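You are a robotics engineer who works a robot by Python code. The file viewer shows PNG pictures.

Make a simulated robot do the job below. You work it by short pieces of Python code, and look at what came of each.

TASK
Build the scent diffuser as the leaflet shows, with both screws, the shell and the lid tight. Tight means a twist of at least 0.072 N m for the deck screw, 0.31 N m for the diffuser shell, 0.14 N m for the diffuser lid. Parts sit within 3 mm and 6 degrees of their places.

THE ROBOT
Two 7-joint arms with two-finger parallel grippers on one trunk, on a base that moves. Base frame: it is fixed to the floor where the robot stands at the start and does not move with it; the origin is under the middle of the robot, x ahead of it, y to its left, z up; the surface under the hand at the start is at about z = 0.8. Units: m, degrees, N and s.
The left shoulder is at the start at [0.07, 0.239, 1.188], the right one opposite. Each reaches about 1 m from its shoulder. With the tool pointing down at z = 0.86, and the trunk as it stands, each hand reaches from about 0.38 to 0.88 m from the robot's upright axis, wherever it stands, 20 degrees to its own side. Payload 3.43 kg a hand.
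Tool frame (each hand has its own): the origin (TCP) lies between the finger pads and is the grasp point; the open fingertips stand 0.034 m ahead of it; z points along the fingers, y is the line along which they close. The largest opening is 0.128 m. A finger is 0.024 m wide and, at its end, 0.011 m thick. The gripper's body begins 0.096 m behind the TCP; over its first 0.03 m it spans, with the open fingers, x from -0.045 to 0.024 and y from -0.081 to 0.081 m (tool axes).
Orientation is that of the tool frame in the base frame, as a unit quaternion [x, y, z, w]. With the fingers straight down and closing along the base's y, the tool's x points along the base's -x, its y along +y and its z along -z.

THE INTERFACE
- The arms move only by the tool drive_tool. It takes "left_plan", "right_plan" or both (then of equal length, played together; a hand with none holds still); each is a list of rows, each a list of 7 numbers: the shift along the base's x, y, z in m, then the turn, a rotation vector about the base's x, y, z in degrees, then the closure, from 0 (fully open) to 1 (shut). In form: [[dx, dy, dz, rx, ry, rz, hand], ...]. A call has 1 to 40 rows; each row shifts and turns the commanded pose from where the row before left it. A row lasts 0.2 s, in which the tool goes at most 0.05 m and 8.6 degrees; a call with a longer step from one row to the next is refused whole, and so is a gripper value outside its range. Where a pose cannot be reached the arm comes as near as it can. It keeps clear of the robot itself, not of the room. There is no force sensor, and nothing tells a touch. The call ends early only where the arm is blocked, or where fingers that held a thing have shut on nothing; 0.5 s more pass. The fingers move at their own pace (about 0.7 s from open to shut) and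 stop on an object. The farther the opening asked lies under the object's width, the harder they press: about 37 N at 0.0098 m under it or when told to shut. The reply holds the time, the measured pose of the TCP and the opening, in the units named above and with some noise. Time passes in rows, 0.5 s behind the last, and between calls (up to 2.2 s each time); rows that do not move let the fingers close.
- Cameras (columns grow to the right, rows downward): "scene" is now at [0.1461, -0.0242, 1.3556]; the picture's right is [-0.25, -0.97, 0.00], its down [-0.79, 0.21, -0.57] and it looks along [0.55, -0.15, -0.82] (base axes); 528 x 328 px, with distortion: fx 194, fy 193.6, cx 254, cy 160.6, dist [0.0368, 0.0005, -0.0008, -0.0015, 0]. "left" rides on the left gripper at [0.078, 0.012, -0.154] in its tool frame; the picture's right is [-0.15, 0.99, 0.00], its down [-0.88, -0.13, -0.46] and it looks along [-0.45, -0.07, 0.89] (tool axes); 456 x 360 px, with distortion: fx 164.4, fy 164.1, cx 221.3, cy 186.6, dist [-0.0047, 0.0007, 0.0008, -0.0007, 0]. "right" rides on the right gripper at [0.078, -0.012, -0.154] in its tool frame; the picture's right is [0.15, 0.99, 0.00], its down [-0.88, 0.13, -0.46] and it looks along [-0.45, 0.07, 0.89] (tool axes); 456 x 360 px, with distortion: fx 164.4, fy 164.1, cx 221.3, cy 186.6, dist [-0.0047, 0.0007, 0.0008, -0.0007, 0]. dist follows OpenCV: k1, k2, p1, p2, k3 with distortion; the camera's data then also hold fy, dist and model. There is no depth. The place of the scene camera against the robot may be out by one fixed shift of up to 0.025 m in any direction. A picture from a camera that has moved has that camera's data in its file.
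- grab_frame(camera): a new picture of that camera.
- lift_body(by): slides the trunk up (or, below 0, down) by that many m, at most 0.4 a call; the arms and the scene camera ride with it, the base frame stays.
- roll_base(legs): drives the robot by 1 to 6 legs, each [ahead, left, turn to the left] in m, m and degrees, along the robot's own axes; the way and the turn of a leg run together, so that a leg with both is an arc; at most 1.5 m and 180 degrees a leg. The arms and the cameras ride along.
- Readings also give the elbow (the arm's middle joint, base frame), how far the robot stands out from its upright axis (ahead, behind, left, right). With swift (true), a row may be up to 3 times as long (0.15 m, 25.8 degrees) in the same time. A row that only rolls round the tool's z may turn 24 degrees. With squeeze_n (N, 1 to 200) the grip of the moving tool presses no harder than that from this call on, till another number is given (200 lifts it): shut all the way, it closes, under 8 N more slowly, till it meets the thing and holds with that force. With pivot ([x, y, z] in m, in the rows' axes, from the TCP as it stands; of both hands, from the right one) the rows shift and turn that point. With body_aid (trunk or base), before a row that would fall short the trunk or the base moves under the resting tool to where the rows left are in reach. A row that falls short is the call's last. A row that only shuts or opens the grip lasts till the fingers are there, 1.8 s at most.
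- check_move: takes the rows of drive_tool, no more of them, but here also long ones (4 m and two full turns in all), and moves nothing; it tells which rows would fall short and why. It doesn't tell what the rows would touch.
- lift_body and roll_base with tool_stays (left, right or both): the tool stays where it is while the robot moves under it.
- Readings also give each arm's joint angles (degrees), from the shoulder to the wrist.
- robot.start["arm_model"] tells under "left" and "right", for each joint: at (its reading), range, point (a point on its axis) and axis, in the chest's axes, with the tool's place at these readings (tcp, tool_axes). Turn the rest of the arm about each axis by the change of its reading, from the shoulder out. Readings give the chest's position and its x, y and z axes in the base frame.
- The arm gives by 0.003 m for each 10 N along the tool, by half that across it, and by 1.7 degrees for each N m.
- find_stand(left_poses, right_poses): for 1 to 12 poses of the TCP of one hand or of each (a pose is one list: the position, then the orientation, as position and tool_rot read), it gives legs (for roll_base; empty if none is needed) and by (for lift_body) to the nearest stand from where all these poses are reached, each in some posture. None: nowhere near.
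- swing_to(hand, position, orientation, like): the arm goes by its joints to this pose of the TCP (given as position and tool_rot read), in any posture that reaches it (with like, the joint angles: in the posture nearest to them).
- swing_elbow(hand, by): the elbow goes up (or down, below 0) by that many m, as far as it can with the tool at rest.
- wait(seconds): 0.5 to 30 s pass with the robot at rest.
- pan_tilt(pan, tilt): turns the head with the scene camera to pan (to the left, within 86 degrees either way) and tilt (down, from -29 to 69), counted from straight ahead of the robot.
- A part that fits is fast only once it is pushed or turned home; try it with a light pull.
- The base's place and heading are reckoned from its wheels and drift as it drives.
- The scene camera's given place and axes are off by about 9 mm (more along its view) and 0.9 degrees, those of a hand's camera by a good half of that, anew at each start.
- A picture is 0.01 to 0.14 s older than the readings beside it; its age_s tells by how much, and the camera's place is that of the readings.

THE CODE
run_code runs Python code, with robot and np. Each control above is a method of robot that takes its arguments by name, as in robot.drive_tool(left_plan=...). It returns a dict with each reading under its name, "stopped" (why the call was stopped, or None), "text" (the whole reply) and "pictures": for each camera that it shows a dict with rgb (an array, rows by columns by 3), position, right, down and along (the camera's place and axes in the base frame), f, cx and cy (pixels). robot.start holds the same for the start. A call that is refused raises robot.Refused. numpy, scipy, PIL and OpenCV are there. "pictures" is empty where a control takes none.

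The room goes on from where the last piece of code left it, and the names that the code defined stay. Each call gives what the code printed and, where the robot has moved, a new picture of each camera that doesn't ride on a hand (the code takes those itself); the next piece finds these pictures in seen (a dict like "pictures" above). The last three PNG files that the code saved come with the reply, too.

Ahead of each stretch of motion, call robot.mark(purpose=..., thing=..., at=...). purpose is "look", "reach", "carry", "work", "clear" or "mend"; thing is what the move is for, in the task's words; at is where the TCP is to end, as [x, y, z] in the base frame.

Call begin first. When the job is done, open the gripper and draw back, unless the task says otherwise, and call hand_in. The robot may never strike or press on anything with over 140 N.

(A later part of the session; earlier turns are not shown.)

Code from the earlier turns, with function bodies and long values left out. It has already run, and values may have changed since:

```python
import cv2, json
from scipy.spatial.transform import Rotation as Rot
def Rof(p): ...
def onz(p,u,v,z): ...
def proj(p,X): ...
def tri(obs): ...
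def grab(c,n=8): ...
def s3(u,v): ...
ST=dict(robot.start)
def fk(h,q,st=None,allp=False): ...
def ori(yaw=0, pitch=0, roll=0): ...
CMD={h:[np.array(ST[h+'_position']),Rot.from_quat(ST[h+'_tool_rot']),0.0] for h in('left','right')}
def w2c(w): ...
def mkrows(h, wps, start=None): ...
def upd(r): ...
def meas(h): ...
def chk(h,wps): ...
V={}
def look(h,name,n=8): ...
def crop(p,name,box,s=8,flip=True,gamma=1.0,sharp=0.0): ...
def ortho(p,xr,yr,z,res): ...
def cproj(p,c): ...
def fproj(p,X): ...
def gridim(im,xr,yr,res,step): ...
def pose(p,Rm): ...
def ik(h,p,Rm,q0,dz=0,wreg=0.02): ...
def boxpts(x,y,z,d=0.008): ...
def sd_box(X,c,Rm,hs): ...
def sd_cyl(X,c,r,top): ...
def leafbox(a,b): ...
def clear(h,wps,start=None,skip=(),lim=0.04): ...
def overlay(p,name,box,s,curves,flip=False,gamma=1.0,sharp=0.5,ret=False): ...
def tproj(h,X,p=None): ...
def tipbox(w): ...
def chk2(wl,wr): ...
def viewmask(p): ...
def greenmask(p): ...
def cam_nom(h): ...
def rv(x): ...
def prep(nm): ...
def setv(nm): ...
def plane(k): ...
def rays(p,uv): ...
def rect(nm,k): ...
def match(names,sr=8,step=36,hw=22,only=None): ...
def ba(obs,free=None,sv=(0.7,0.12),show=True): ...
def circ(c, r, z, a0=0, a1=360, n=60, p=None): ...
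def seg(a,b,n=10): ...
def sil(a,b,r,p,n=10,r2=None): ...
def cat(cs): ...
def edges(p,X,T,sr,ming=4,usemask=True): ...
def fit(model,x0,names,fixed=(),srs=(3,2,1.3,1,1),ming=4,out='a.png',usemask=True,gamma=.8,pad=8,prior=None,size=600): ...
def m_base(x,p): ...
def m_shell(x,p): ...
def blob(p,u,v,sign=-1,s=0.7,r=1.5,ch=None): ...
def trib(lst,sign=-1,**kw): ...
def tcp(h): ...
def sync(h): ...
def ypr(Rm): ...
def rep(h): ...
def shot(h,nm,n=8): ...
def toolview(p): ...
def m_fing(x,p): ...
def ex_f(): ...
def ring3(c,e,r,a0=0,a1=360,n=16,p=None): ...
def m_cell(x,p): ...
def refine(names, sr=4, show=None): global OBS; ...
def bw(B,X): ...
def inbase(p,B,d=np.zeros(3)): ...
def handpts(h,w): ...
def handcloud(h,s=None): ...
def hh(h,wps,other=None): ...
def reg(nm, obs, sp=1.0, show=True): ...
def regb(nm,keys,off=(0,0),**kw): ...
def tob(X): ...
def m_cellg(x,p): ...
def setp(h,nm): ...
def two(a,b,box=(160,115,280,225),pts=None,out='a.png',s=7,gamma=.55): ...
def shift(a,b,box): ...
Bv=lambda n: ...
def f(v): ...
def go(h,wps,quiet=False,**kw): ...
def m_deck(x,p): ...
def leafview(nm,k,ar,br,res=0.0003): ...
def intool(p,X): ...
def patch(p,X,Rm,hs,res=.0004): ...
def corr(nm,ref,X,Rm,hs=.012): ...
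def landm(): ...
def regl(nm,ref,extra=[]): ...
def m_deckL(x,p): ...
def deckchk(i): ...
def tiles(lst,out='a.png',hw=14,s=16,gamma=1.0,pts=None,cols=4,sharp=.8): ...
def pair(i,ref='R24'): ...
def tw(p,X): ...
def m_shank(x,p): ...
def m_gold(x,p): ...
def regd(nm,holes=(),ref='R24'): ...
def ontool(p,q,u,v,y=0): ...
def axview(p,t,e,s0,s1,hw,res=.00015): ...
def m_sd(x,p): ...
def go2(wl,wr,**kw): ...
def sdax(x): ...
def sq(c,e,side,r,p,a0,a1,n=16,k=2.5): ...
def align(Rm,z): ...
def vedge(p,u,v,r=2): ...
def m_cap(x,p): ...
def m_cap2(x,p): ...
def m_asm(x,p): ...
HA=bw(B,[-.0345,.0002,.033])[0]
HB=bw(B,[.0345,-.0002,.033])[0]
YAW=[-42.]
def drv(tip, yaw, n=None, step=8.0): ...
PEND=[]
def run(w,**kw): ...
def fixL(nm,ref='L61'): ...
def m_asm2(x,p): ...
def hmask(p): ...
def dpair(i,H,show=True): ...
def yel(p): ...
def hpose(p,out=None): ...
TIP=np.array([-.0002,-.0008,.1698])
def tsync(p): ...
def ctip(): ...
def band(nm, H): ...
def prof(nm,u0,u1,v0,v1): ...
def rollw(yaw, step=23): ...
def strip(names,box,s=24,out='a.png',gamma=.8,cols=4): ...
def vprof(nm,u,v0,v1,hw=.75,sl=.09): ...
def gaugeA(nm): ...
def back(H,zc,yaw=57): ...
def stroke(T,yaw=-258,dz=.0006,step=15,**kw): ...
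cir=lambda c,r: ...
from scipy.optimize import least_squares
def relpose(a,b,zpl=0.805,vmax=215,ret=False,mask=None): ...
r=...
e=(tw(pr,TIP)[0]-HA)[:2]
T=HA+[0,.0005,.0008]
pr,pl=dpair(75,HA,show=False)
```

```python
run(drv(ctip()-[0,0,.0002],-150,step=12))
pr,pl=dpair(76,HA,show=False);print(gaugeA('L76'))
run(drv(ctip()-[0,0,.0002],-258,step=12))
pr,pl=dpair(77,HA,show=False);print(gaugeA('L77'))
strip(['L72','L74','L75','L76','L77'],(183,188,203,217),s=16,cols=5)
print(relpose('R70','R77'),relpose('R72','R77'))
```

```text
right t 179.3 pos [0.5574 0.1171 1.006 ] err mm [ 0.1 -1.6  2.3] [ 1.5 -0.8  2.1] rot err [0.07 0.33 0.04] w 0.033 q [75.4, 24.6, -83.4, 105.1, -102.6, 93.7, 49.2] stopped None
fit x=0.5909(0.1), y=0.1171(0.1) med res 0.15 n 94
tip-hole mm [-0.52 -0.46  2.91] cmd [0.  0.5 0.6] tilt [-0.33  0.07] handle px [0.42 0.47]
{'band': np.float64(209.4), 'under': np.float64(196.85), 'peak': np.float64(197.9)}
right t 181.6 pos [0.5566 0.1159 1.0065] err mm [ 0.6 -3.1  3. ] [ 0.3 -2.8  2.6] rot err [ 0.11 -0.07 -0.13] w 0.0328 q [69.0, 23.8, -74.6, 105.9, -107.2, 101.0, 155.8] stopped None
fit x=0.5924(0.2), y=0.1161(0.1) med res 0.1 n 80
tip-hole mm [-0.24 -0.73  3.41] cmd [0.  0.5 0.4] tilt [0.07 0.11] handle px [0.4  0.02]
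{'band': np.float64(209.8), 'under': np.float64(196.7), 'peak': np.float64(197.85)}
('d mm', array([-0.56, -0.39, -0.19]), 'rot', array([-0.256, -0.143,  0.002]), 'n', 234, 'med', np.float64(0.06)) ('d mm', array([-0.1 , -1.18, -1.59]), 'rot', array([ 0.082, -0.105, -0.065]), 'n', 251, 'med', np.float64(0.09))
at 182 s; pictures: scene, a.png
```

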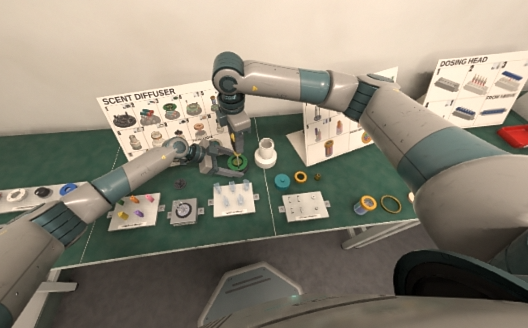

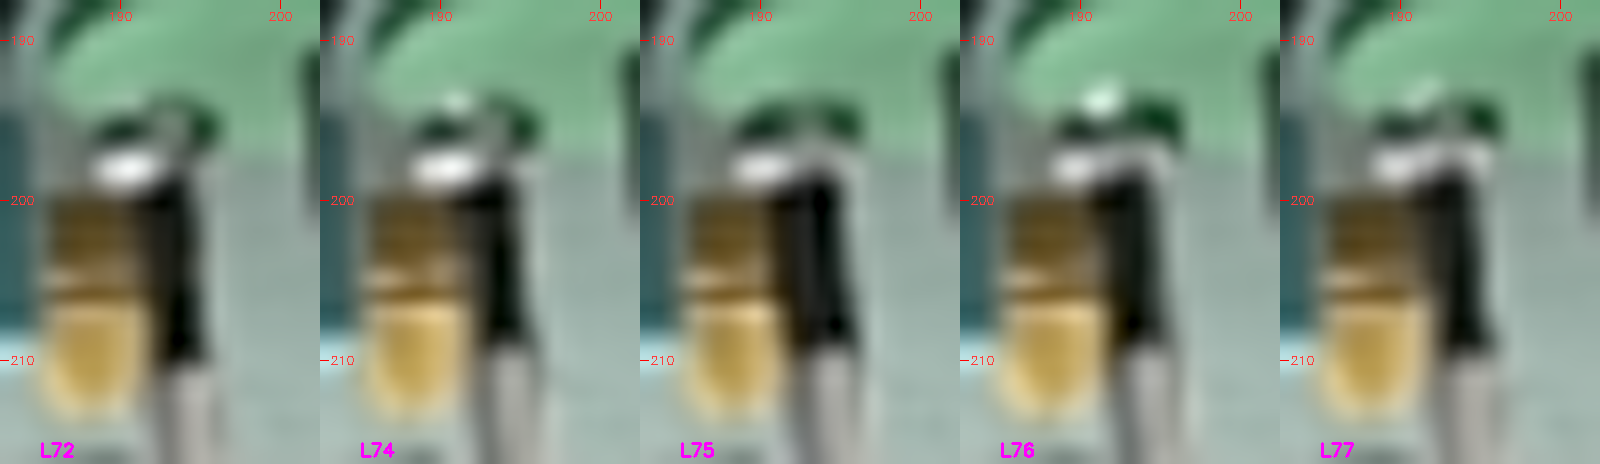

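```python
def g2(nm,g=None): print(nm,{k:float(v) for k,v in (g or gaugeA)(nm).items()})
back(HA,.006)
pr,pl=dpair(78,HA,show=False);g2('L78')
e=(tw(pr,TIP)[0]-HA)[:2]
assert np.linalg.norm(e)<.0016
T=HA+[0,.0007,-.0008]
run(drv(T,57,n=3)+drv(T-[0,0,.0003],-150,step=12))
pr,pl=dpair(79,HA,show=False);g2('L79');print(relpose('R76','R79'))
strip(['L76','L77','L78','L79'],(183,188,203,217),s=16,cols=5)
```

```text
fit x=0.5914(0.2), y=0.1161(0.2) med res 0.11 n 57
tip-hole mm [1.24 0.75 8.01] cmd [0.  0.5 6. ] tilt [-0.09  0.29] handle px [0.65 0.12]
L78 {'band': 214.3, 'under': 196.75, 'peak': 197.9}
right t 190.4 pos [0.5593 0.1172 1.0056] err mm [ 2.  -1.8  3.6] [ 0.5 -1.6  3.8] rot err [0.02 0.16 0.05] w 0.0328 q [75.0, 24.6, -82.6, 105.2, -102.9, 94.3, 49.1] stopped None
fit x=0.5929(0.1), y=0.1168(0.1) med res 0.19 n 95
tip-hole mm [-0.06 -0.28  2.46] cmd [ 0.   0.7 -1.1] tilt [-0.16  0.02] handle px [0.25 0.43]
L79 {'band': 208.75, 'under': 196.3, 'peak': 197.25}
('d mm', array([ 0.33,  0.22, -0.9 ]), 'rot', array([-0.006, -0.033, -0.006]), 'n', 281, 'med', np.float64(0.07))
at 190 s; pictures: scene, a.png
```

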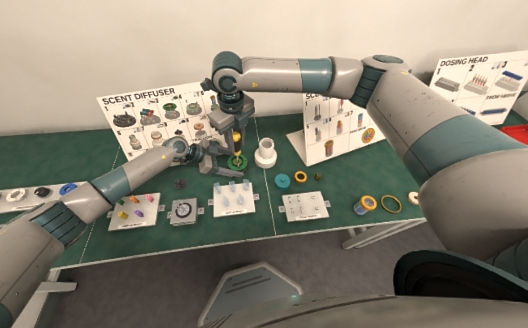

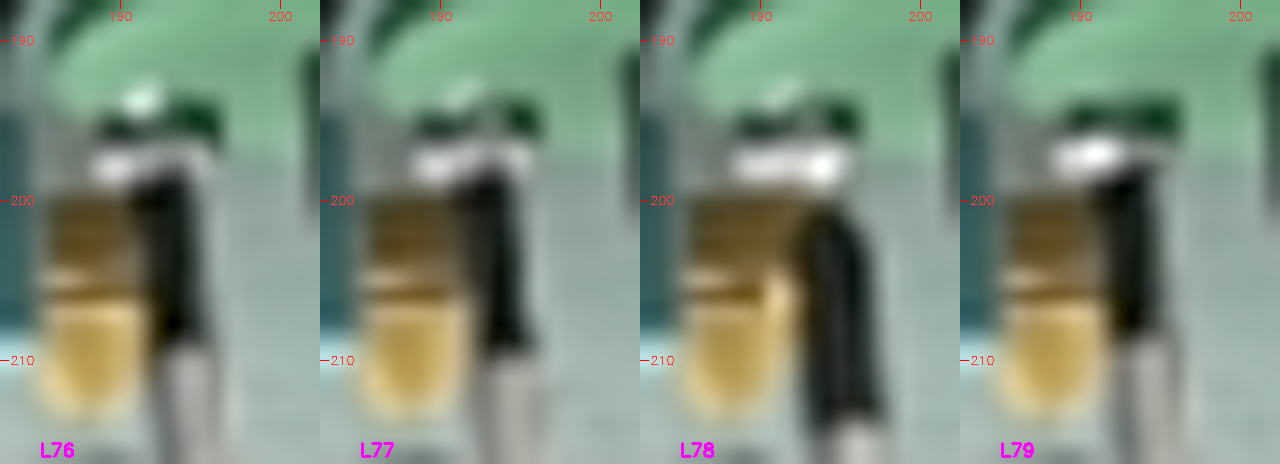

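```python
run(drv(ctip()-[0,0,.0003],-258,step=12))
pr,pl=dpair(80,HA,show=False);g2('L80');print(relpose('R77','R80'))
strip(['L77','L78','L79','L80'],(183,188,203,217),s=16,cols=5)
```

```text
right t 192.7 pos [0.5573 0.1184 1.0052] err mm [ 1.3 -0.8  3.5] [ 1.  -0.9  3.2] rot err [ 0.09 -0.04 -0.28] w 0.0328 q [67.5, 23.2, -72.6, 105.6, -108.4, 102.8, 155.4] stopped None
fit x=0.5929(0.2), y=0.1176(0.2) med res 0.2 n 80
tip-hole mm [-0.18  0.02  2.09] cmd [ 0.   0.7 -1.4] tilt [0.04 0.09] handle px [0.54 0.02]
L80 {'band': 208.55, 'under': 196.25, 'peak': 197.15}
('d mm', array([ 0.42,  1.54, -1.58]), 'rot', array([-0.17 ,  0.141, -0.144]), 'n', 242, 'med', np.float64(0.1))
at 193 s; pictures: scene, a.png
```

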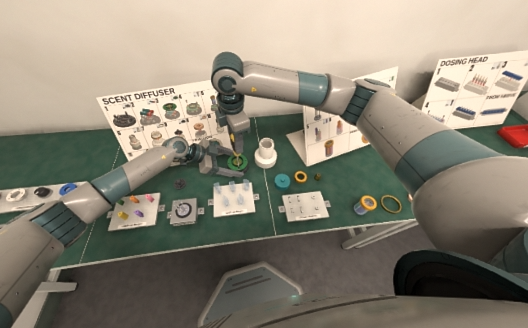

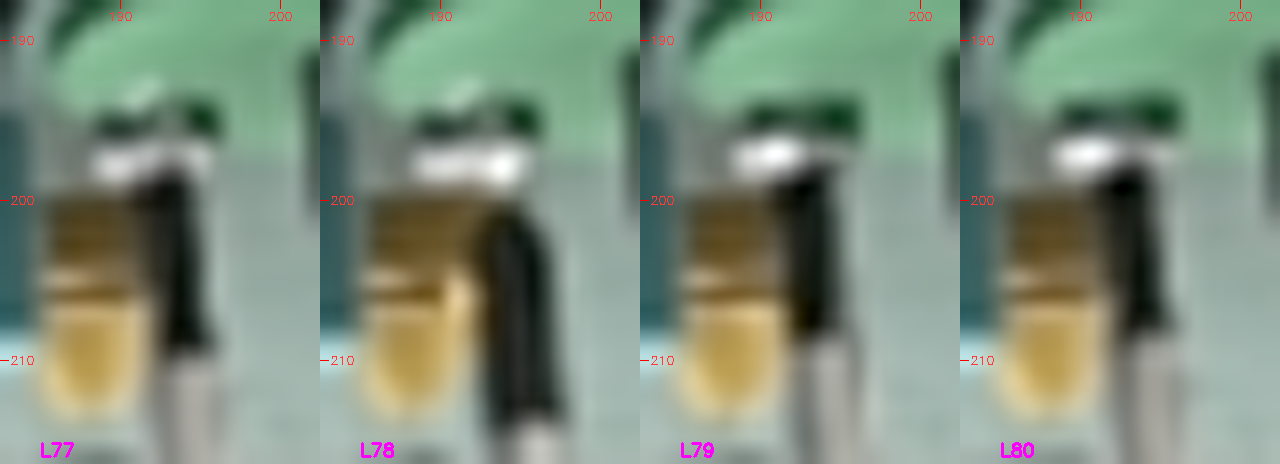

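```python
back(HA,.005)
pr,pl=dpair(81,HA,show=False);g2('L81')
e=(tw(pr,TIP)[0]-HA)[:2]
assert np.linalg.norm(e)<.0018
T=HA+[-.0003,.0007,-.0014]
run(drv(T,57,n=3)+drv(T-[0,0,.0002],-43,step=12))
pr,pl=dpair(82,HA,show=False);g2('L82');print(relpose('R75','R82'))
strip(['L79','L80','L81','L82'],(183,188,203,217),s=16,cols=5)
```

```text
fit x=0.5918(0.2), y=0.1174(0.2) med res 0.1 n 56
tip-hole mm [0.88 0.52 8.81] cmd [0.  0.5 5. ] tilt [-0.14  0.31] handle px [0.63 0.13]
L81 {'band': 214.35, 'under': 196.25, 'peak': 197.15}
right t 199.4 pos [0.5578 0.1184 1.0049] err mm [ 1.  -1.9  3.4] [ 0.5 -0.1  3.2] rot err [ 0.16  0.04 -0.02] w 0.0328 q [80.8, 24.9, -90.7, 105.4, -99.4, 87.6, -56.3] stopped None
fit x=0.5907(0.2), y=0.1174(0.2) med res 0.1 n 43
tip-hole mm [ 1.14 -0.52  1.83] cmd [-0.3  0.7 -1.6] tilt [-0.04  0.16] handle px [-0.07 -0.02]
L82 {'band': 208.3, 'under': 196.2, 'peak': 197.1}
('d mm', array([-0.15,  0.39, -1.67]), 'rot', array([-0.008,  0.027,  0.078]), 'n', 295, 'med', np.float64(0.06))
at 199 s; pictures: scene, a.png
```

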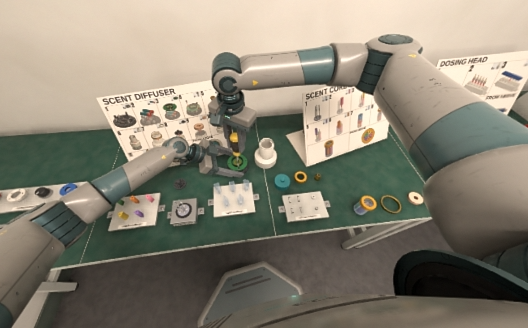

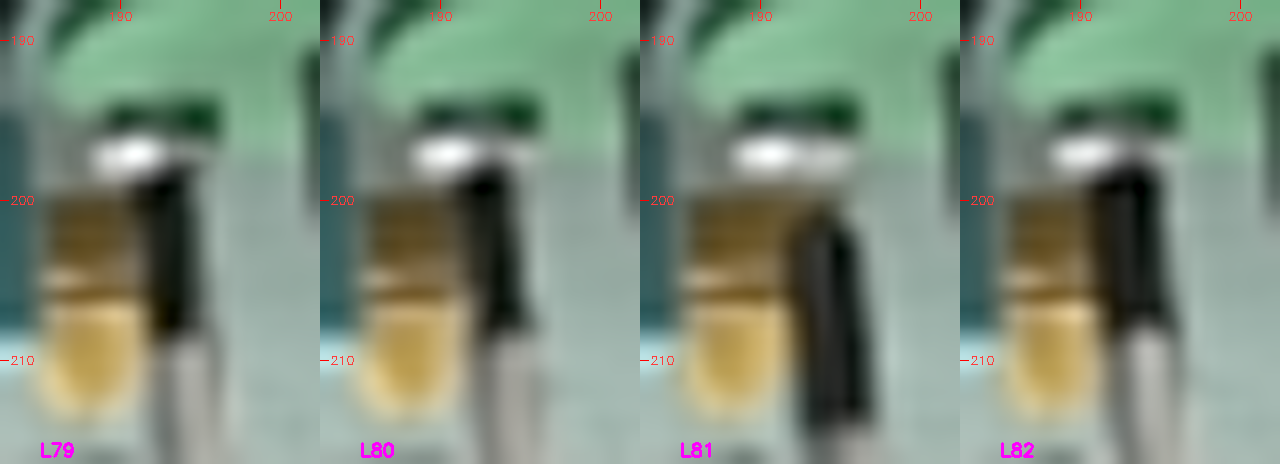

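```python
T=ctip()-[0,0,.003]
run(drv(T,-43,n=2))
pr,pl=dpair(83,HA,show=False);g2('L83');print(relpose('R82','R83'))
run(drv(T,-83))
pr,pl=dpair(84,HA,show=False);g2('L84');print(relpose('R83','R84'))
strip(['L81','L82','L83','L84'],(183,188,203,217),s=16,cols=5)
```

```text
right t 200.0 pos [0.5583 0.1182 1.0049] err mm [ 1.4 -2.1  6.4] [ 0.9 -0.7  5.8] rot err [-0.02  0.21  0.11] w 0.0328 q [80.8, 24.6, -90.8, 104.9, -99.2, 87.7, -56.7] stopped None
fit x=0.5907(0.2), y=0.1166(0.2) med res 0.11 n 43
tip-hole mm [ 1.2  -0.58  1.79] cmd [-0.3  0.7 -4.6] tilt [-0.21 -0.02] handle px [-0.07 -0.03]
L83 {'band': 208.35, 'under': 196.2, 'peak': 197.1}
('d mm', array([0.65, 0.47, 0.24]), 'rot', array([-0.151,  0.174,  0.082]), 'n', 295, 'med', np.float64(0.08))
right t 201.5 pos [0.5593 0.1172 1.0058] err mm [ 2.1 -2.7  7.3] [ 1.2 -1.4  5.9] rot err [-0.01  0.24 -0.03] w 0.0328 q [78.8, 24.7, -88.0, 104.9, -100.5, 89.9, -17.1] stopped None
fit x=0.5923(0.2), y=0.1164(0.2) med res 0.1 n 61
tip-hole mm [ 0.12 -0.83  2.73] cmd [-0.3  0.7 -4.6] tilt [-0.24 -0.01] handle px [ 0.98 -0.53]
L84 {'band': 208.35, 'under': 196.15, 'peak': 197.05}
('d mm', array([-11.35,   0.93,   9.27]), 'rot', array([  0.57 ,  -3.421, -40.121]), 'n', 206, 'med', np.float64(5.78))
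at 201 s; pictures: scene, a.png
```

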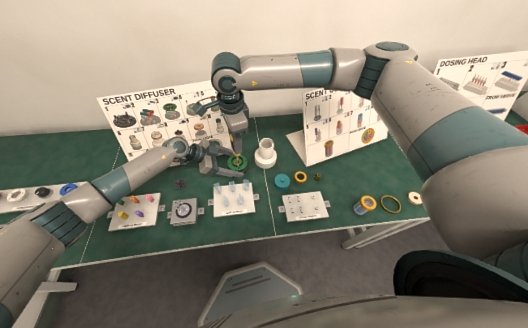

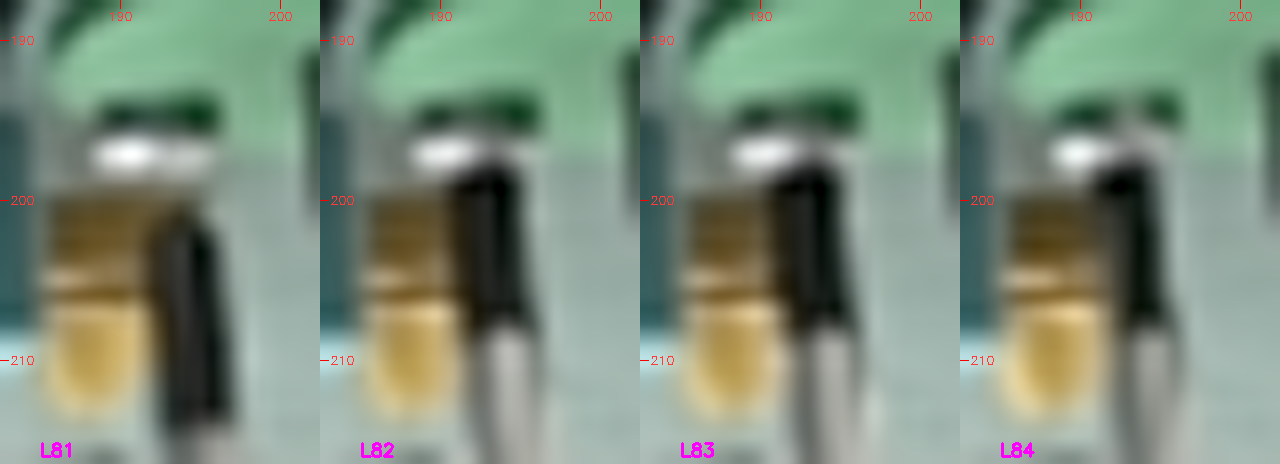

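```python
run(drv(ctip(),-150))
pr,pl=dpair(85,HA,show=False);g2('L85');print(relpose('R79','R85'))
strip(['L82','L83','L84','L85'],(183,188,203,217),s=16,cols=5)
strip(['R79','R83','R84','R85'],(195,135,250,225),s=7,cols=5,out='b.png')
```

```text
right t 203.7 pos [0.5578 0.118  1.0057] err mm [ 0.8 -1.   7.2] [-0.3 -1.   7.1] rot err [0.11 0.17 0.73] w 0.0328 q [75.9, 24.6, -84.1, 105.2, -102.5, 93.2, 48.8] stopped None
fit x=0.5918(0.2), y=0.1178(0.2) med res 0.2 n 94
tip-hole mm [-0.45 -0.21  2.6 ] cmd [-0.3  0.7 -4.6] tilt [-0.17  0.1 ] handle px [0.53 0.42]
L85 {'band': 208.35, 'under': 196.2, 'peak': 197.05}
('d mm', array([-0.43,  1.38, -0.64]), 'rot', array([-0.305,  0.08 ,  0.784]), 'n', 268, 'med', np.float64(0.2))
at 204 s; pictures: scene, a.png, b.png
```

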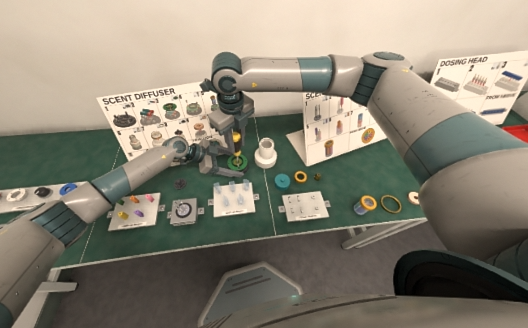

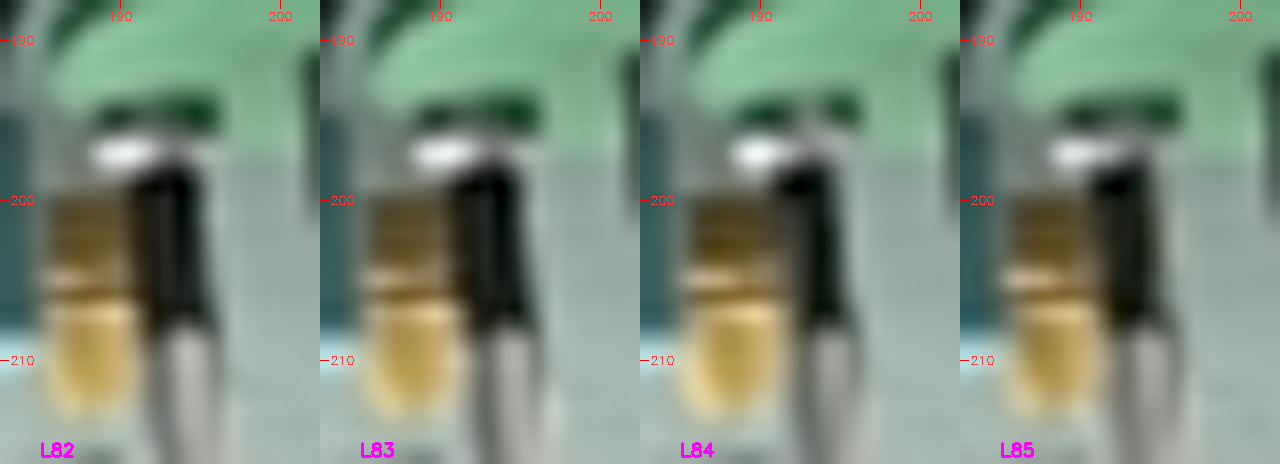

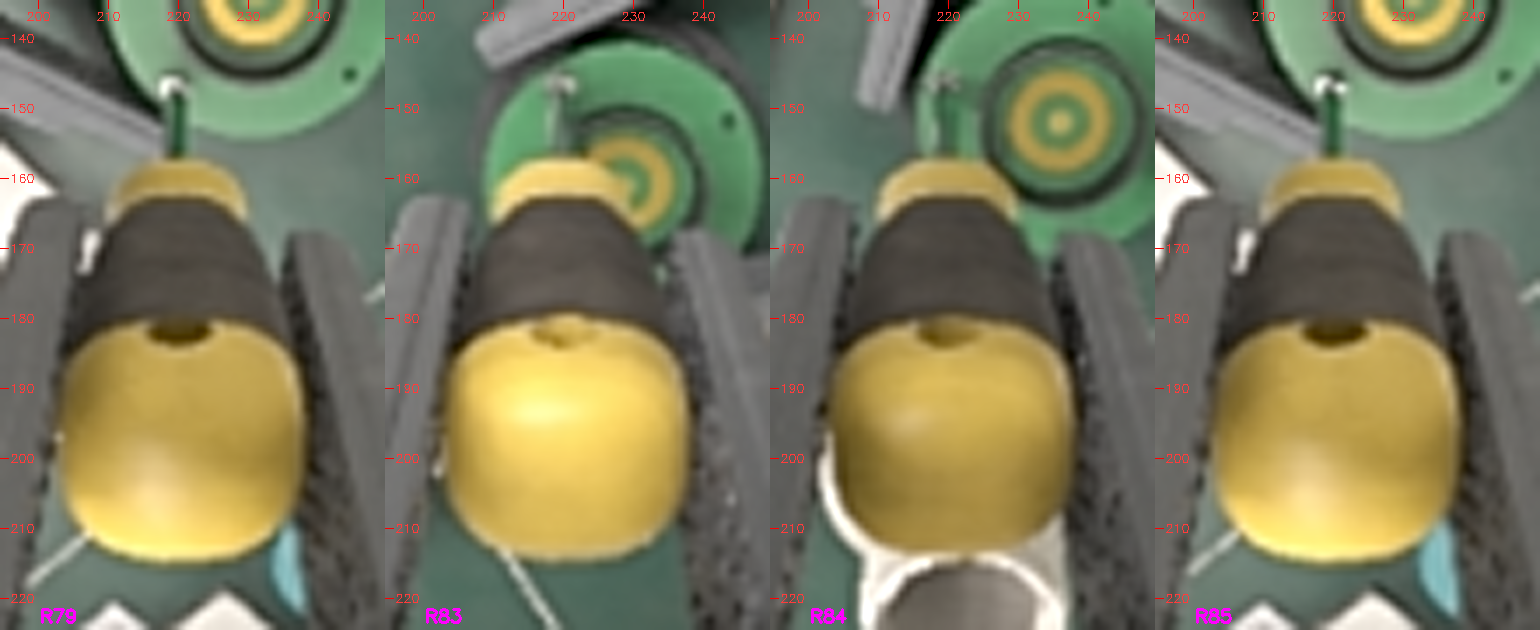

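```python
o=np.array([-.0003,.0005,-.0038]);y=YAW[0]
w=drv(HA+o+[0,0,.008],-149,n=2)+drv(HA+o+[0,0,.02],-140,n=1)+drv(HB+o+[0,0,.022],30,n=8)+drv(HB+o+[0,0,.0115],52,n=3)
print(clear('right',w),hh('right',w))
print(robot.check_move(right_plan=mkrows('right',w)[0])['text'])
PEND.clear();YAW[0]=y
```

```text
right 14 rows; near: {}
hand-hand [0.05  0.052 0.06  0.065 0.071 0.068 0.062 0.06  0.06  0.061 0.061 0.059
 0.058 0.057]
None None
every row is in reach
at 204 s; pictures: scene
```

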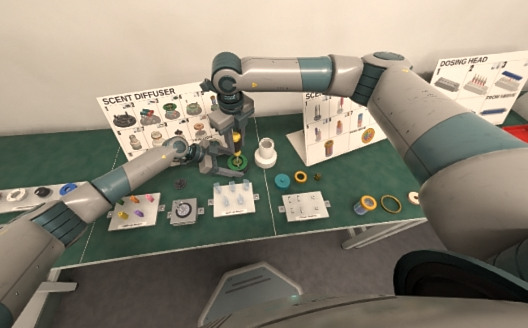

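```python
robot.mark(purpose='reach',thing='deck screw',at=[float(x) for x in HB+[0,0,.0115+.1698]])
y=YAW[0]
try:
    run(drv(HA+o+[0,0,.008],-149,n=2)+drv(HA+o+[0,0,.02],-141,n=1)+drv(HB+o+[0,0,.022],30,n=8)+drv(HB+o+[0,0,.012],52,n=3))
    pr,pl=dpair(86,HB);print(ST["right joints allow a turn about the tool's z of"])
except robot.Refused as e:
    print(e);PEND.clear();YAW[0]=y
```

```text
row 4 steps farther than a row can; nothing moved
at 204 s; pictures: scene
```

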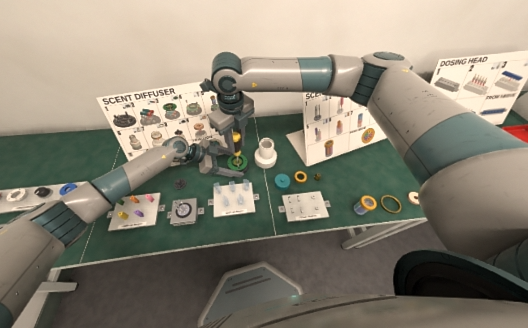

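```python
run(drv(HA+o+[0,0,.008],-149,n=2)+drv(HA+o+[0,0,.02],-133,n=2)+drv(HB+o+[0,0,.022],28,step=8.5)+drv(HB+o+[0,0,.012],52,n=3))
pr,pl=dpair(86,HB);print(ST["right joints allow a turn about the tool's z of"])
```

```text
right t 209.3 pos [0.6273 0.1154 1.0144] err mm [ 2.7 -1.3  3.1] [ 1.3 -1.6  2.3] rot err [ 0.14  0.4  -0.01] w 0.0328 q [83.6, 22.0, -91.6, 91.6, -95.9, 86.1, -162.2] stopped None
fit x=0.5928(0.1), y=0.1164(0.1) med res 0.11 n 88
tip-hole mm [-0.26  0.8  11.3 ] cmd [-0.3  0.5  8.2] tilt [-0.4   0.14] handle px [ 1.52 -0.03]
[340.0, -10.0]
at 209 s; pictures: scene, a.png
```

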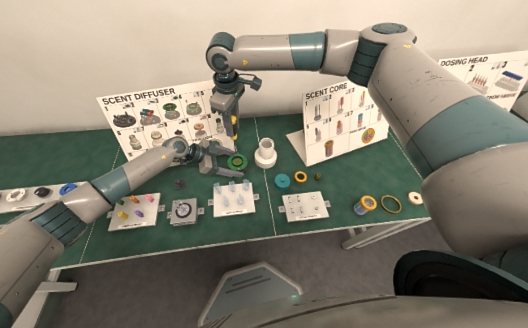

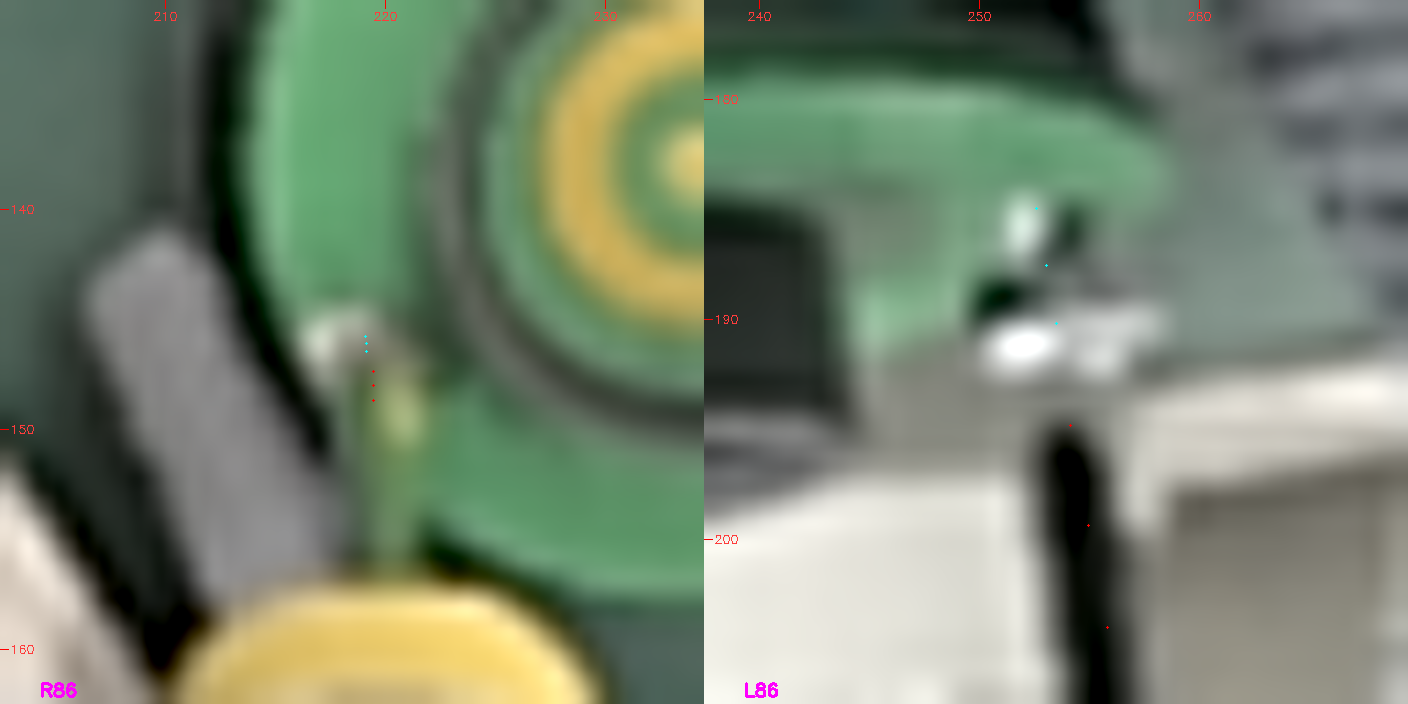

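```python
strip(['R64','R81','R85','R86'],(198,138,242,218),s=9,cols=5,out='b.png')
strip(['R64','R81','R85','R86'],(207,138,233,168),s=16,cols=5,out='a.png')
from scipy.ndimage import map_coordinates
def yel(nm,v):
    f=V[nm]['flt'];y=(f[...,0]+f[...,1])/2-f[...,2]*0 ;y=f[...,0];us=np.arange(206,234,.05);a=map_coordinates(y,[us*0+v,us],order=3);d=np.gradient(a)
    l=us[np.where(us<217,d,0).argmax()];r=us[np.where(us>222,d,0).argmin()];return round(l,2),round(r,2),round((l+r)/2,2)
def top(nm,v0,v1,sg=1):
    vs=np.arange(v0,v1,.05);a=map_coordinates(V[nm]['flt'][:,218:222,0].mean(1),[vs],order=3);return round(vs[(sg*np.gradient(a)).argmax()],2)
for nm in['R64','R68','R71','R81','R86']: print(nm,[float(yel(nm,v)[2]) for v in(159,160,161,162)],top(nm,155,160),top(nm,160,166,-1),top(nm,210,218,-1))
```

```text
R64 [220.18, 220.28, 220.13, 220.08] 157.45 162.5 214.45
R68 [220.13, 220.4, 220.13, 219.98] 157.45 162.5 214.5
R71 [220.03, 220.25, 220.05, 219.95] 157.45 162.5 214.5
R81 [220.13, 220.28, 219.8, 219.85] 157.45 162.5 214.4
R86 [219.6, 219.78, 219.75, 220.03] 157.35 162.45 212.35
at 209 s; pictures: b.png, a.png
```

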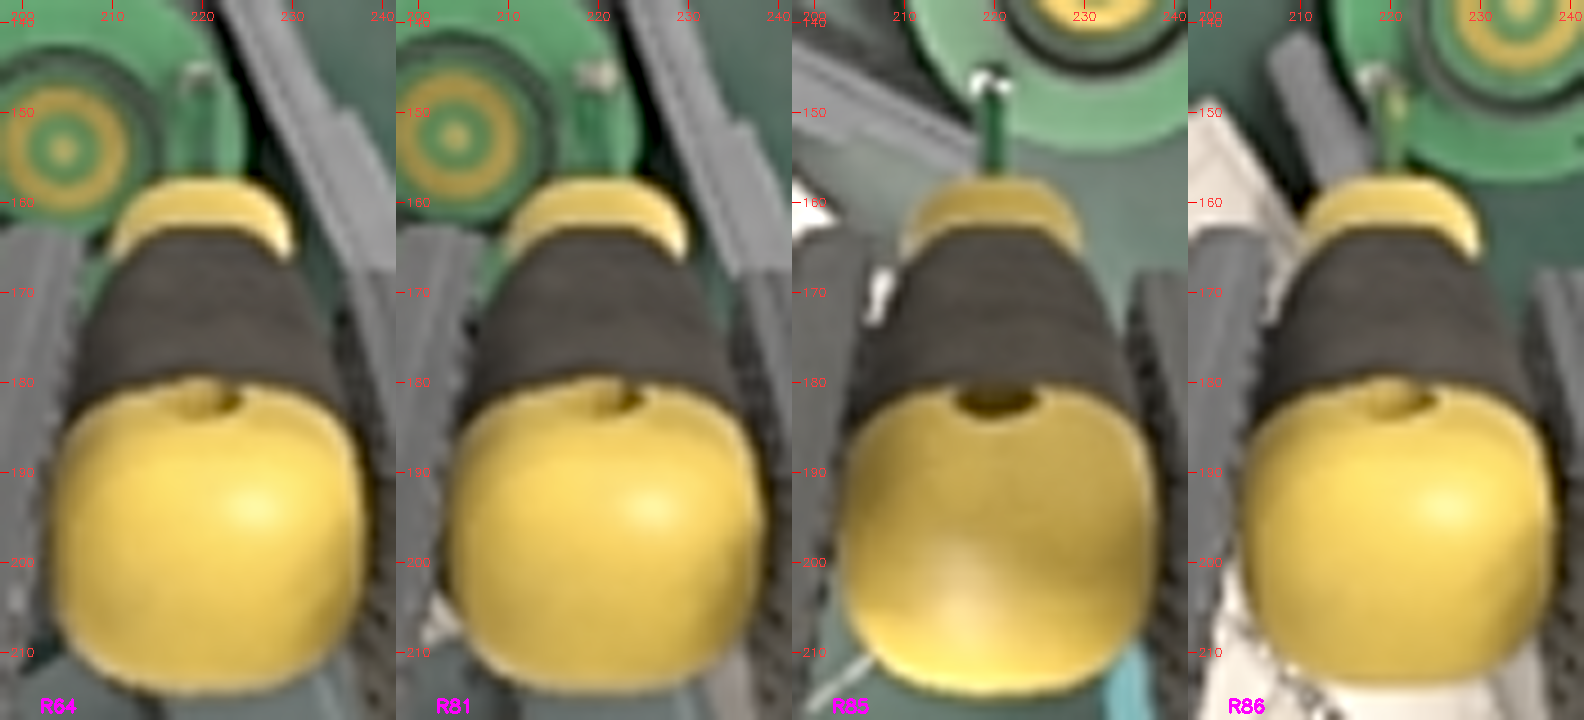

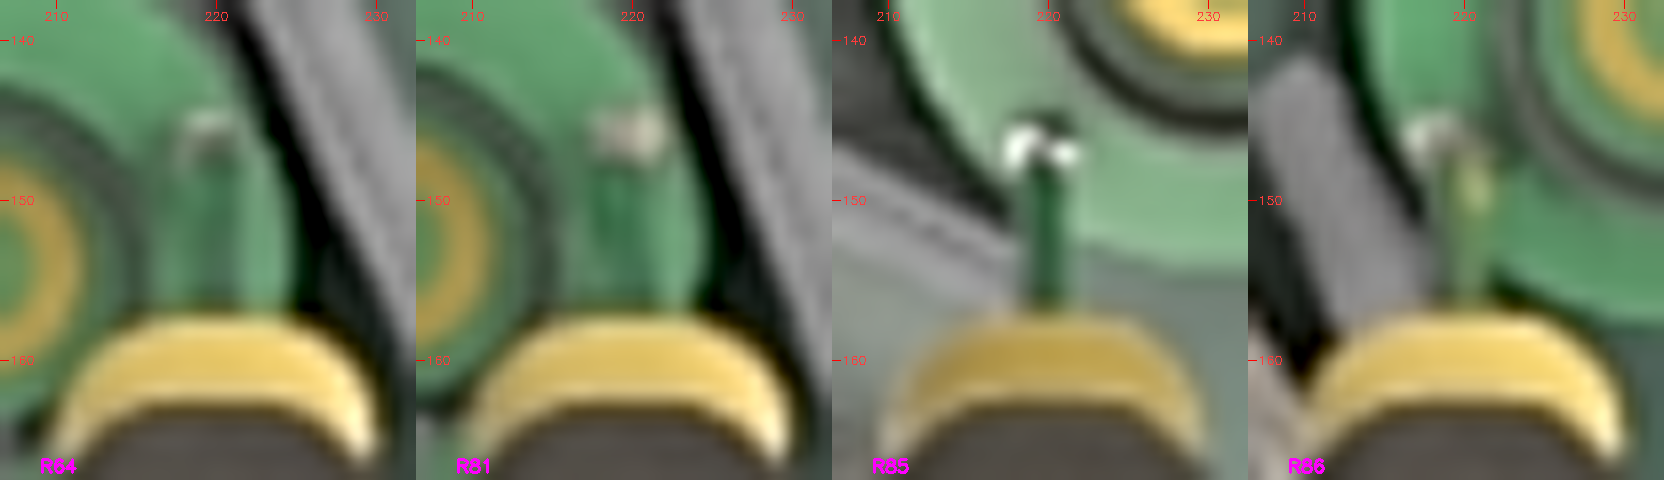

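```python
def gaugeB(nm):
    vs,a=vprof(nm,254.3,195,211,1,sl=.15);d=np.gradient(a);e=vs[d.argmax()]
    vs,a=vprof(nm,250.0,183,194,.4,sl=.12);d=np.gradient(a)
    return dict(band=round(e,2),under=round(vs[d.argmax()],2))
g2('L86',gaugeB)
robot.mark(purpose='work',thing='deck screw',at=[float(x) for x in HB+[0,0,.003+.1698]])
ob=np.array([.0001,-.0004,0])
T=HB+ob+[0,0,.0021]
run(drv(T+[0,0,.004],52,n=1)+drv(T,52,n=2)+drv(T-[0,0,.0006],-268,step=14))
pr,pl=dpair(87,HB);g2('L87',gaugeB)
```

```text
L86 {'band': 208.7, 'under': 190.4}
right t 215.0 pos [0.6254 0.1127 1.0089] err mm [ 0.4 -2.6  4.3] [ 2.  -1.8  4.6] rot err [ 0.23  0.32 -0.06] w 0.0328 q [70.8, 20.8, -73.1, 91.7, -107.7, 99.7, 154.7] stopped None
fit x=0.5918(0.2), y=0.1157(0.2) med res 0.15 n 62
tip-hole mm [-0.91 -0.52  5.8 ] cmd [ 0.1 -0.4  1.5] tilt [-0.32  0.23] handle px [ 0.98 -0.08]
L87 {'band': 203.8, 'under': 190.25}
at 215 s; pictures: scene, a.png
```

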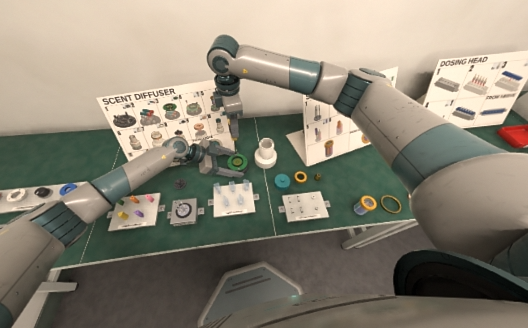

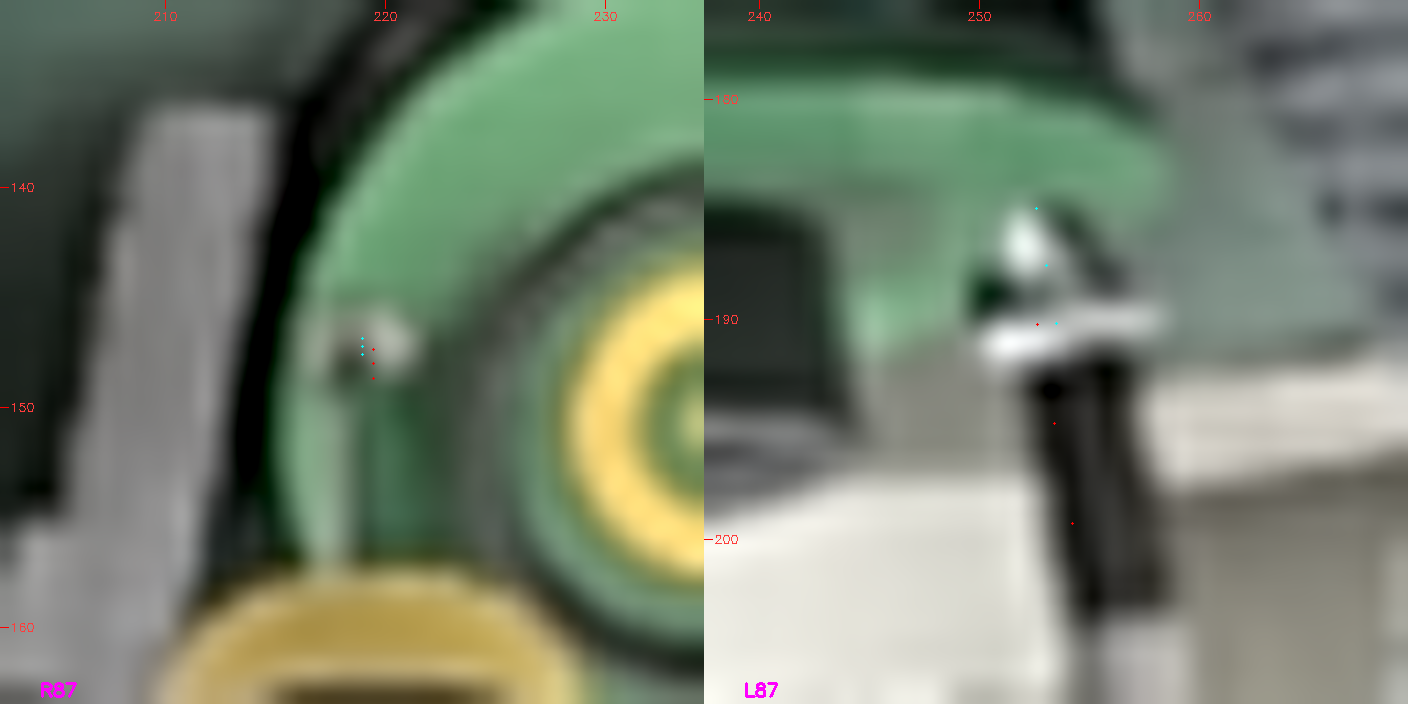

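```python
IDX=[88]
def cycB(yaw=-268,push=.002,step=14):
    i=IDX[0];IDX[0]+=2;bs=gaugeB('L%d'%(i-1))['band'];y=YAW[0]
    T=HB+ob;T[2]=ctip()[2]+.0068
    run(drv(T+[0,0,.0005],y,n=2)+rollw(52)+drv(T,52,n=1),quiet=True)
    pr,pl=dpair(i,HB,show=False);g2('L%d'%i,gaugeB);bf=gaugeB('L%d'%i)['band'];e=(tw(pr,TIP)[0]-HB)*[1,1,0]
    assert np.linalg.norm(e)<.003 and 2<bf-bs<7,(e,bf,bs)
    T=T-.6*e;T2=T-[0,0,(bf-bs)/930+push]
    run(drv(T-[0,0,.001],52,n=1)+drv(T2,52,n=2)+drv(T2-[0,0,.0007*(52-yaw)/360],yaw,step=step))
    pr,pl=dpair(i+1,HB,show=False);g2('L%d'%(i+1),gaugeB)
cycB()
strip(['L86','L87','L88','L89'],(244,181,264,210),s=16,cols=5)
```

```text
fit x=0.5919(0.1), y=0.1175(0.1) med res 0.19 n 86
tip-hole mm [ 1.07 -0.59 12.78] cmd [ 0.1 -0.4  8.3] tilt [-0.16  0.33] handle px [ 1.77 -0.11]
L88 {'band': 197.7, 'under': 190.25}
Traceback (most recent call last):
  File "code115", line 11, in <module>
    cycB()
    ~~~~^^
  File "code115", line 7, in cycB
    assert np.linalg.norm(e)<.003 and 2<bf-bs<7,(e,bf,bs)
           ^^^^^^^^^^^^^^^^^^^^^^^^^^^^^^^^^^^^
AssertionError: (array([ 0.0011, -0.0006,  0.    ]), np.float64(197.7), np.float64(203.8))
at 219 s; pictures: scene
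```

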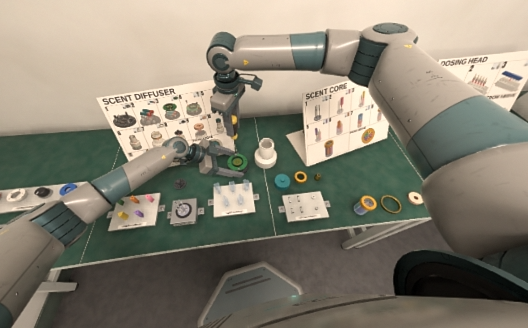

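```python
strip(['L86','L87','L88'],(244,181,264,214),s=16,cols=5)
```

```text
at 219 s; pictures: a.png
```

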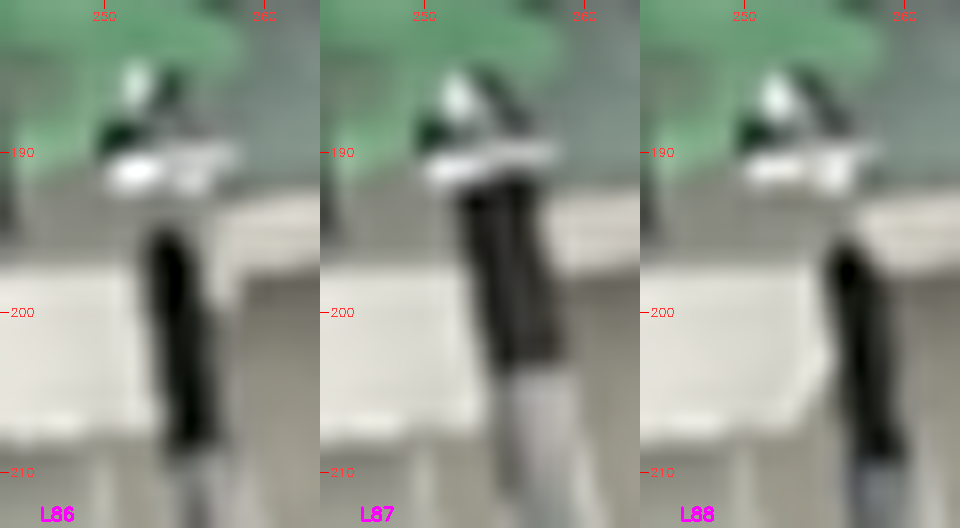

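```python
def gaugeB(nm):
    g=V[nm]['flt'].mean(2);us=np.arange(251,261,.05);a=np.mean([map_coordinates(g,[us*0+v,us+.15*(v-198.5)],order=3) for v in(198,198.5,199)],0)
    w=(np.minimum(a.min()+45,100)-a).clip(0,25);u=(us*w).sum()/w.sum()
    vs,a=vprof(nm,u,198.5,213,1,sl=.15);d=np.gradient(a);e=vs[d.argmax()]
    vs,a=vprof(nm,250.0,183,194,.4,sl=.12);d=np.gradient(a)
    return dict(band=round(e,2),under=round(vs[d.argmax()],2),u=round(u,2))
for n in('L86','L87','L88'): g2(n,gaugeB)
UB=255.3
def seatB(i,yaw=-268,push=.003,step=14):
    g=gaugeB('L%d'%i);bs=gaugeB('L%d'%(i-1))['band'];bf=g['band'];e=(tw(V['R%d'%i],TIP)[0]-HB)*[1,1,0];e[0]=.3*e[0]+.7*(g['u']-UB)/930
    assert np.linalg.norm(e)<.003 and 2<bf-bs<7,(e,bf,bs)
    T=ctip()-.8*e;T2=T-[0,0,(bf-bs)/930+push]
    run(drv(T-[0,0,.001],52,n=1)+drv(T2,52,n=2)+drv(T2-[0,0,.0007*(52-yaw)/360],yaw,step=step))
    dpair(i+1,HB,show=False);g2('L%d'%(i+1),gaugeB)
def backB(i,lift=.0072):
    y=YAW[0];T=ctip()+[0,0,lift];T[:2]=.5*T[:2]+.5*(HB+ob)[:2]
    run(drv(T+[0,0,.0005],y,n=2)+rollw(52)+drv(T,52,n=1),quiet=True)
    dpair(i,HB,show=False);g2('L%d'%i,gaugeB)
seatB(88)
strip(['L86','L87','L88','L89'],(244,181,264,214),s=16,cols=5)
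```

```text
L86 {'band': 208.75, 'under': 190.4, 'u': 254.41}
L87 {'band': 203.65, 'under': 190.25, 'u': 255.76}
L88 {'band': 209.55, 'under': 190.25, 'u': 257.11}
right t 224.6 pos [0.6252 0.1146 1.0071] err mm [ 1.6 -1.2  5.6] [-0.1 -1.6  5.6] rot err [ 0.12  0.   -0.12] w 0.0329 q [69.2, 20.4, -71.1, 92.1, -109.6, 101.3, 154.5] stopped None
fit x=0.5927(0.2), y=0.1172(0.2) med res 0.11 n 63
tip-hole mm [-0.99 -0.41  3.97] cmd [-1.25  0.07 -1.67] tilt [-0.    0.12] handle px [ 0.94 -0.14]
L89 {'band': 202.25, 'under': 189.45, 'u': 255.42}
at 225 s; pictures: scene, a.png
```

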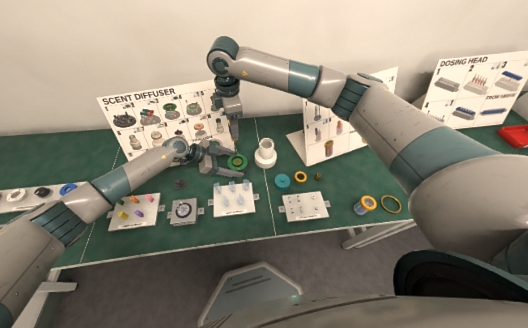

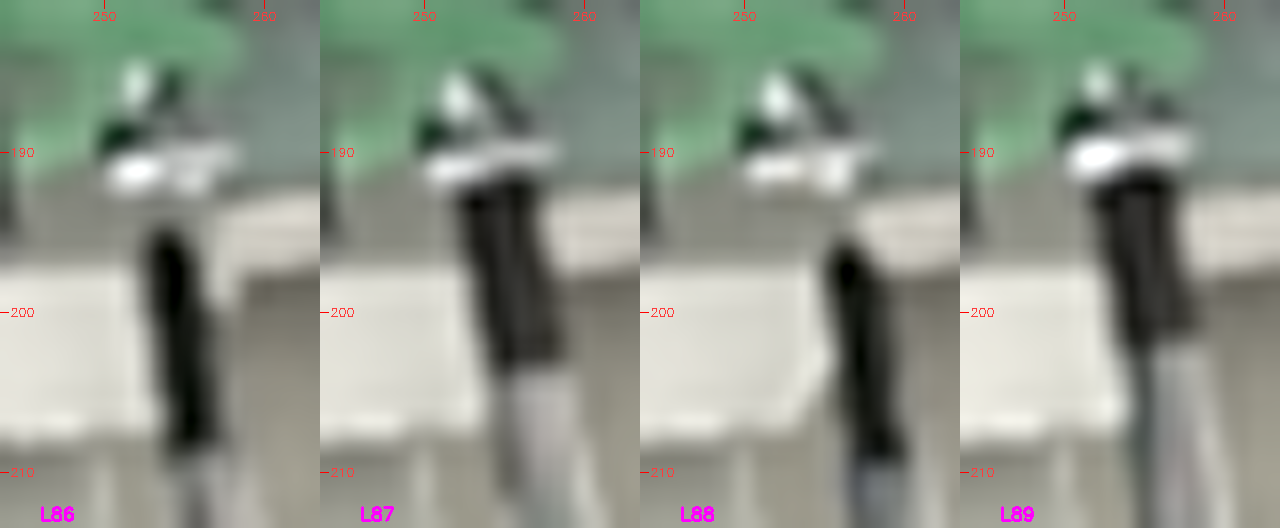

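```python
def zof(H,v):
    zs=np.arange(0,.03,.0001);return round(float(np.interp(v,fproj(V['L61'],H+zs[:,None]*[0,0,1])[:,1],zs))*1e3,2)
print('A band',[zof(HA,v) for v in(212.15,211.5,210.4,209.85,209.4,208.75,208.35)],'B band',[zof(HB,v) for v in(203.65,202.25)])
g2('L89')
# head tops from the free pictures
for nm,H,u,v0 in(('L64',HA,190.5,198),('L89',HA,190.5,195),('L86',HB,251.7,189),('L88',HB,251.7,189),('L89',HB,251.6,188)):
    vs,a=vprof(nm,u,v0,v0+5,.5);print(nm,zof(H,vs[a.argmax()]))
```

```text
A band [21.07, 20.35, 19.14, 18.52, 18.02, 17.3, 16.85] B band [21.01, 19.47]
L89 {'band': 204.3, 'under': 196.2, 'peak': 197.05}
L64 7.14
L89 4.04
L86 7.18
L88 6.95
L89 6.1
at 225 s; pictures: none, as the robot has not moved
```

```python
backB(90);seatB(90)
print(zof(HB,gaugeB('L91')['band']))
backB(92);seatB(92)
print(zof(HB,gaugeB('L93')['band']),relpose('R91','R93'))
strip(['L89','L90','L91','L92','L93'],(244,181,264,214),s=16,cols=5)
```

```text
fit x=0.5920(0.1), y=0.1171(0.1) med res 0.19 n 88
tip-hole mm [ 0.   -0.2   9.68] cmd [-0.57 -0.16  5.53] tilt [-0.2  0.1] handle px [ 1.49 -0.04]
L90 {'band': 207.35, 'under': 189.45, 'u': 256.64}
right t 234.1 pos [0.6252 0.115  1.0082] err mm [ 1.7 -0.7  8.6] [ 1.7 -0.4  7.6] rot err [ 0.12 -0.03 -0.02] w 0.0329 q [68.8, 20.2, -70.5, 92.0, -110.1, 101.6, 154.1] stopped None
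fit x=0.5918(0.2), y=0.1168(0.2) med res 0.2 n 63
tip-hole mm [-0.01  0.37  5.06] cmd [-1.38 -0.   -3.57] tilt [0.03 0.12] handle px [ 0.86 -0.01]
L91 {'band': 201.45, 'under': 189.25, 'u': 255.41}
18.59
fit x=0.5908(0.2), y=0.1165(0.2) med res 0.2 n 86
tip-hole mm [-0.17 -0.32  9.75] cmd [-0.64 -0.2   3.63] tilt [-0.01  0.29] handle px [ 1.4  -0.08]
L92 {'band': 206.55, 'under': 189.25, 'u': 255.56}
right t 243.5 pos [0.6252 0.1142 1.0073] err mm [ 1.1 -1.5  9.7] [ 0.7 -1.2  7.6] rot err [0.26 0.23 0.41] w 0.0329 q [67.3, 19.7, -68.3, 91.8, -111.5, 103.2, 152.8] stopped None
fit x=0.5913(0.2), y=0.1172(0.2) med res 0.2 n 62
tip-hole mm [-0.34 -0.31  4.22] cmd [-0.76  0.06 -5.48] tilt [-0.23  0.26] handle px [ 0.89 -0.05]
L93 {'band': 200.85, 'under': 188.4, 'u': 255.44}
17.93 ('d mm', array([ 1.05, -1.68, -0.57]), 'rot', array([0.144, 0.223, 0.32 ]), 'n', 223, 'med', np.float64(0.11))
at 244 s; pictures: scene, a.png
```

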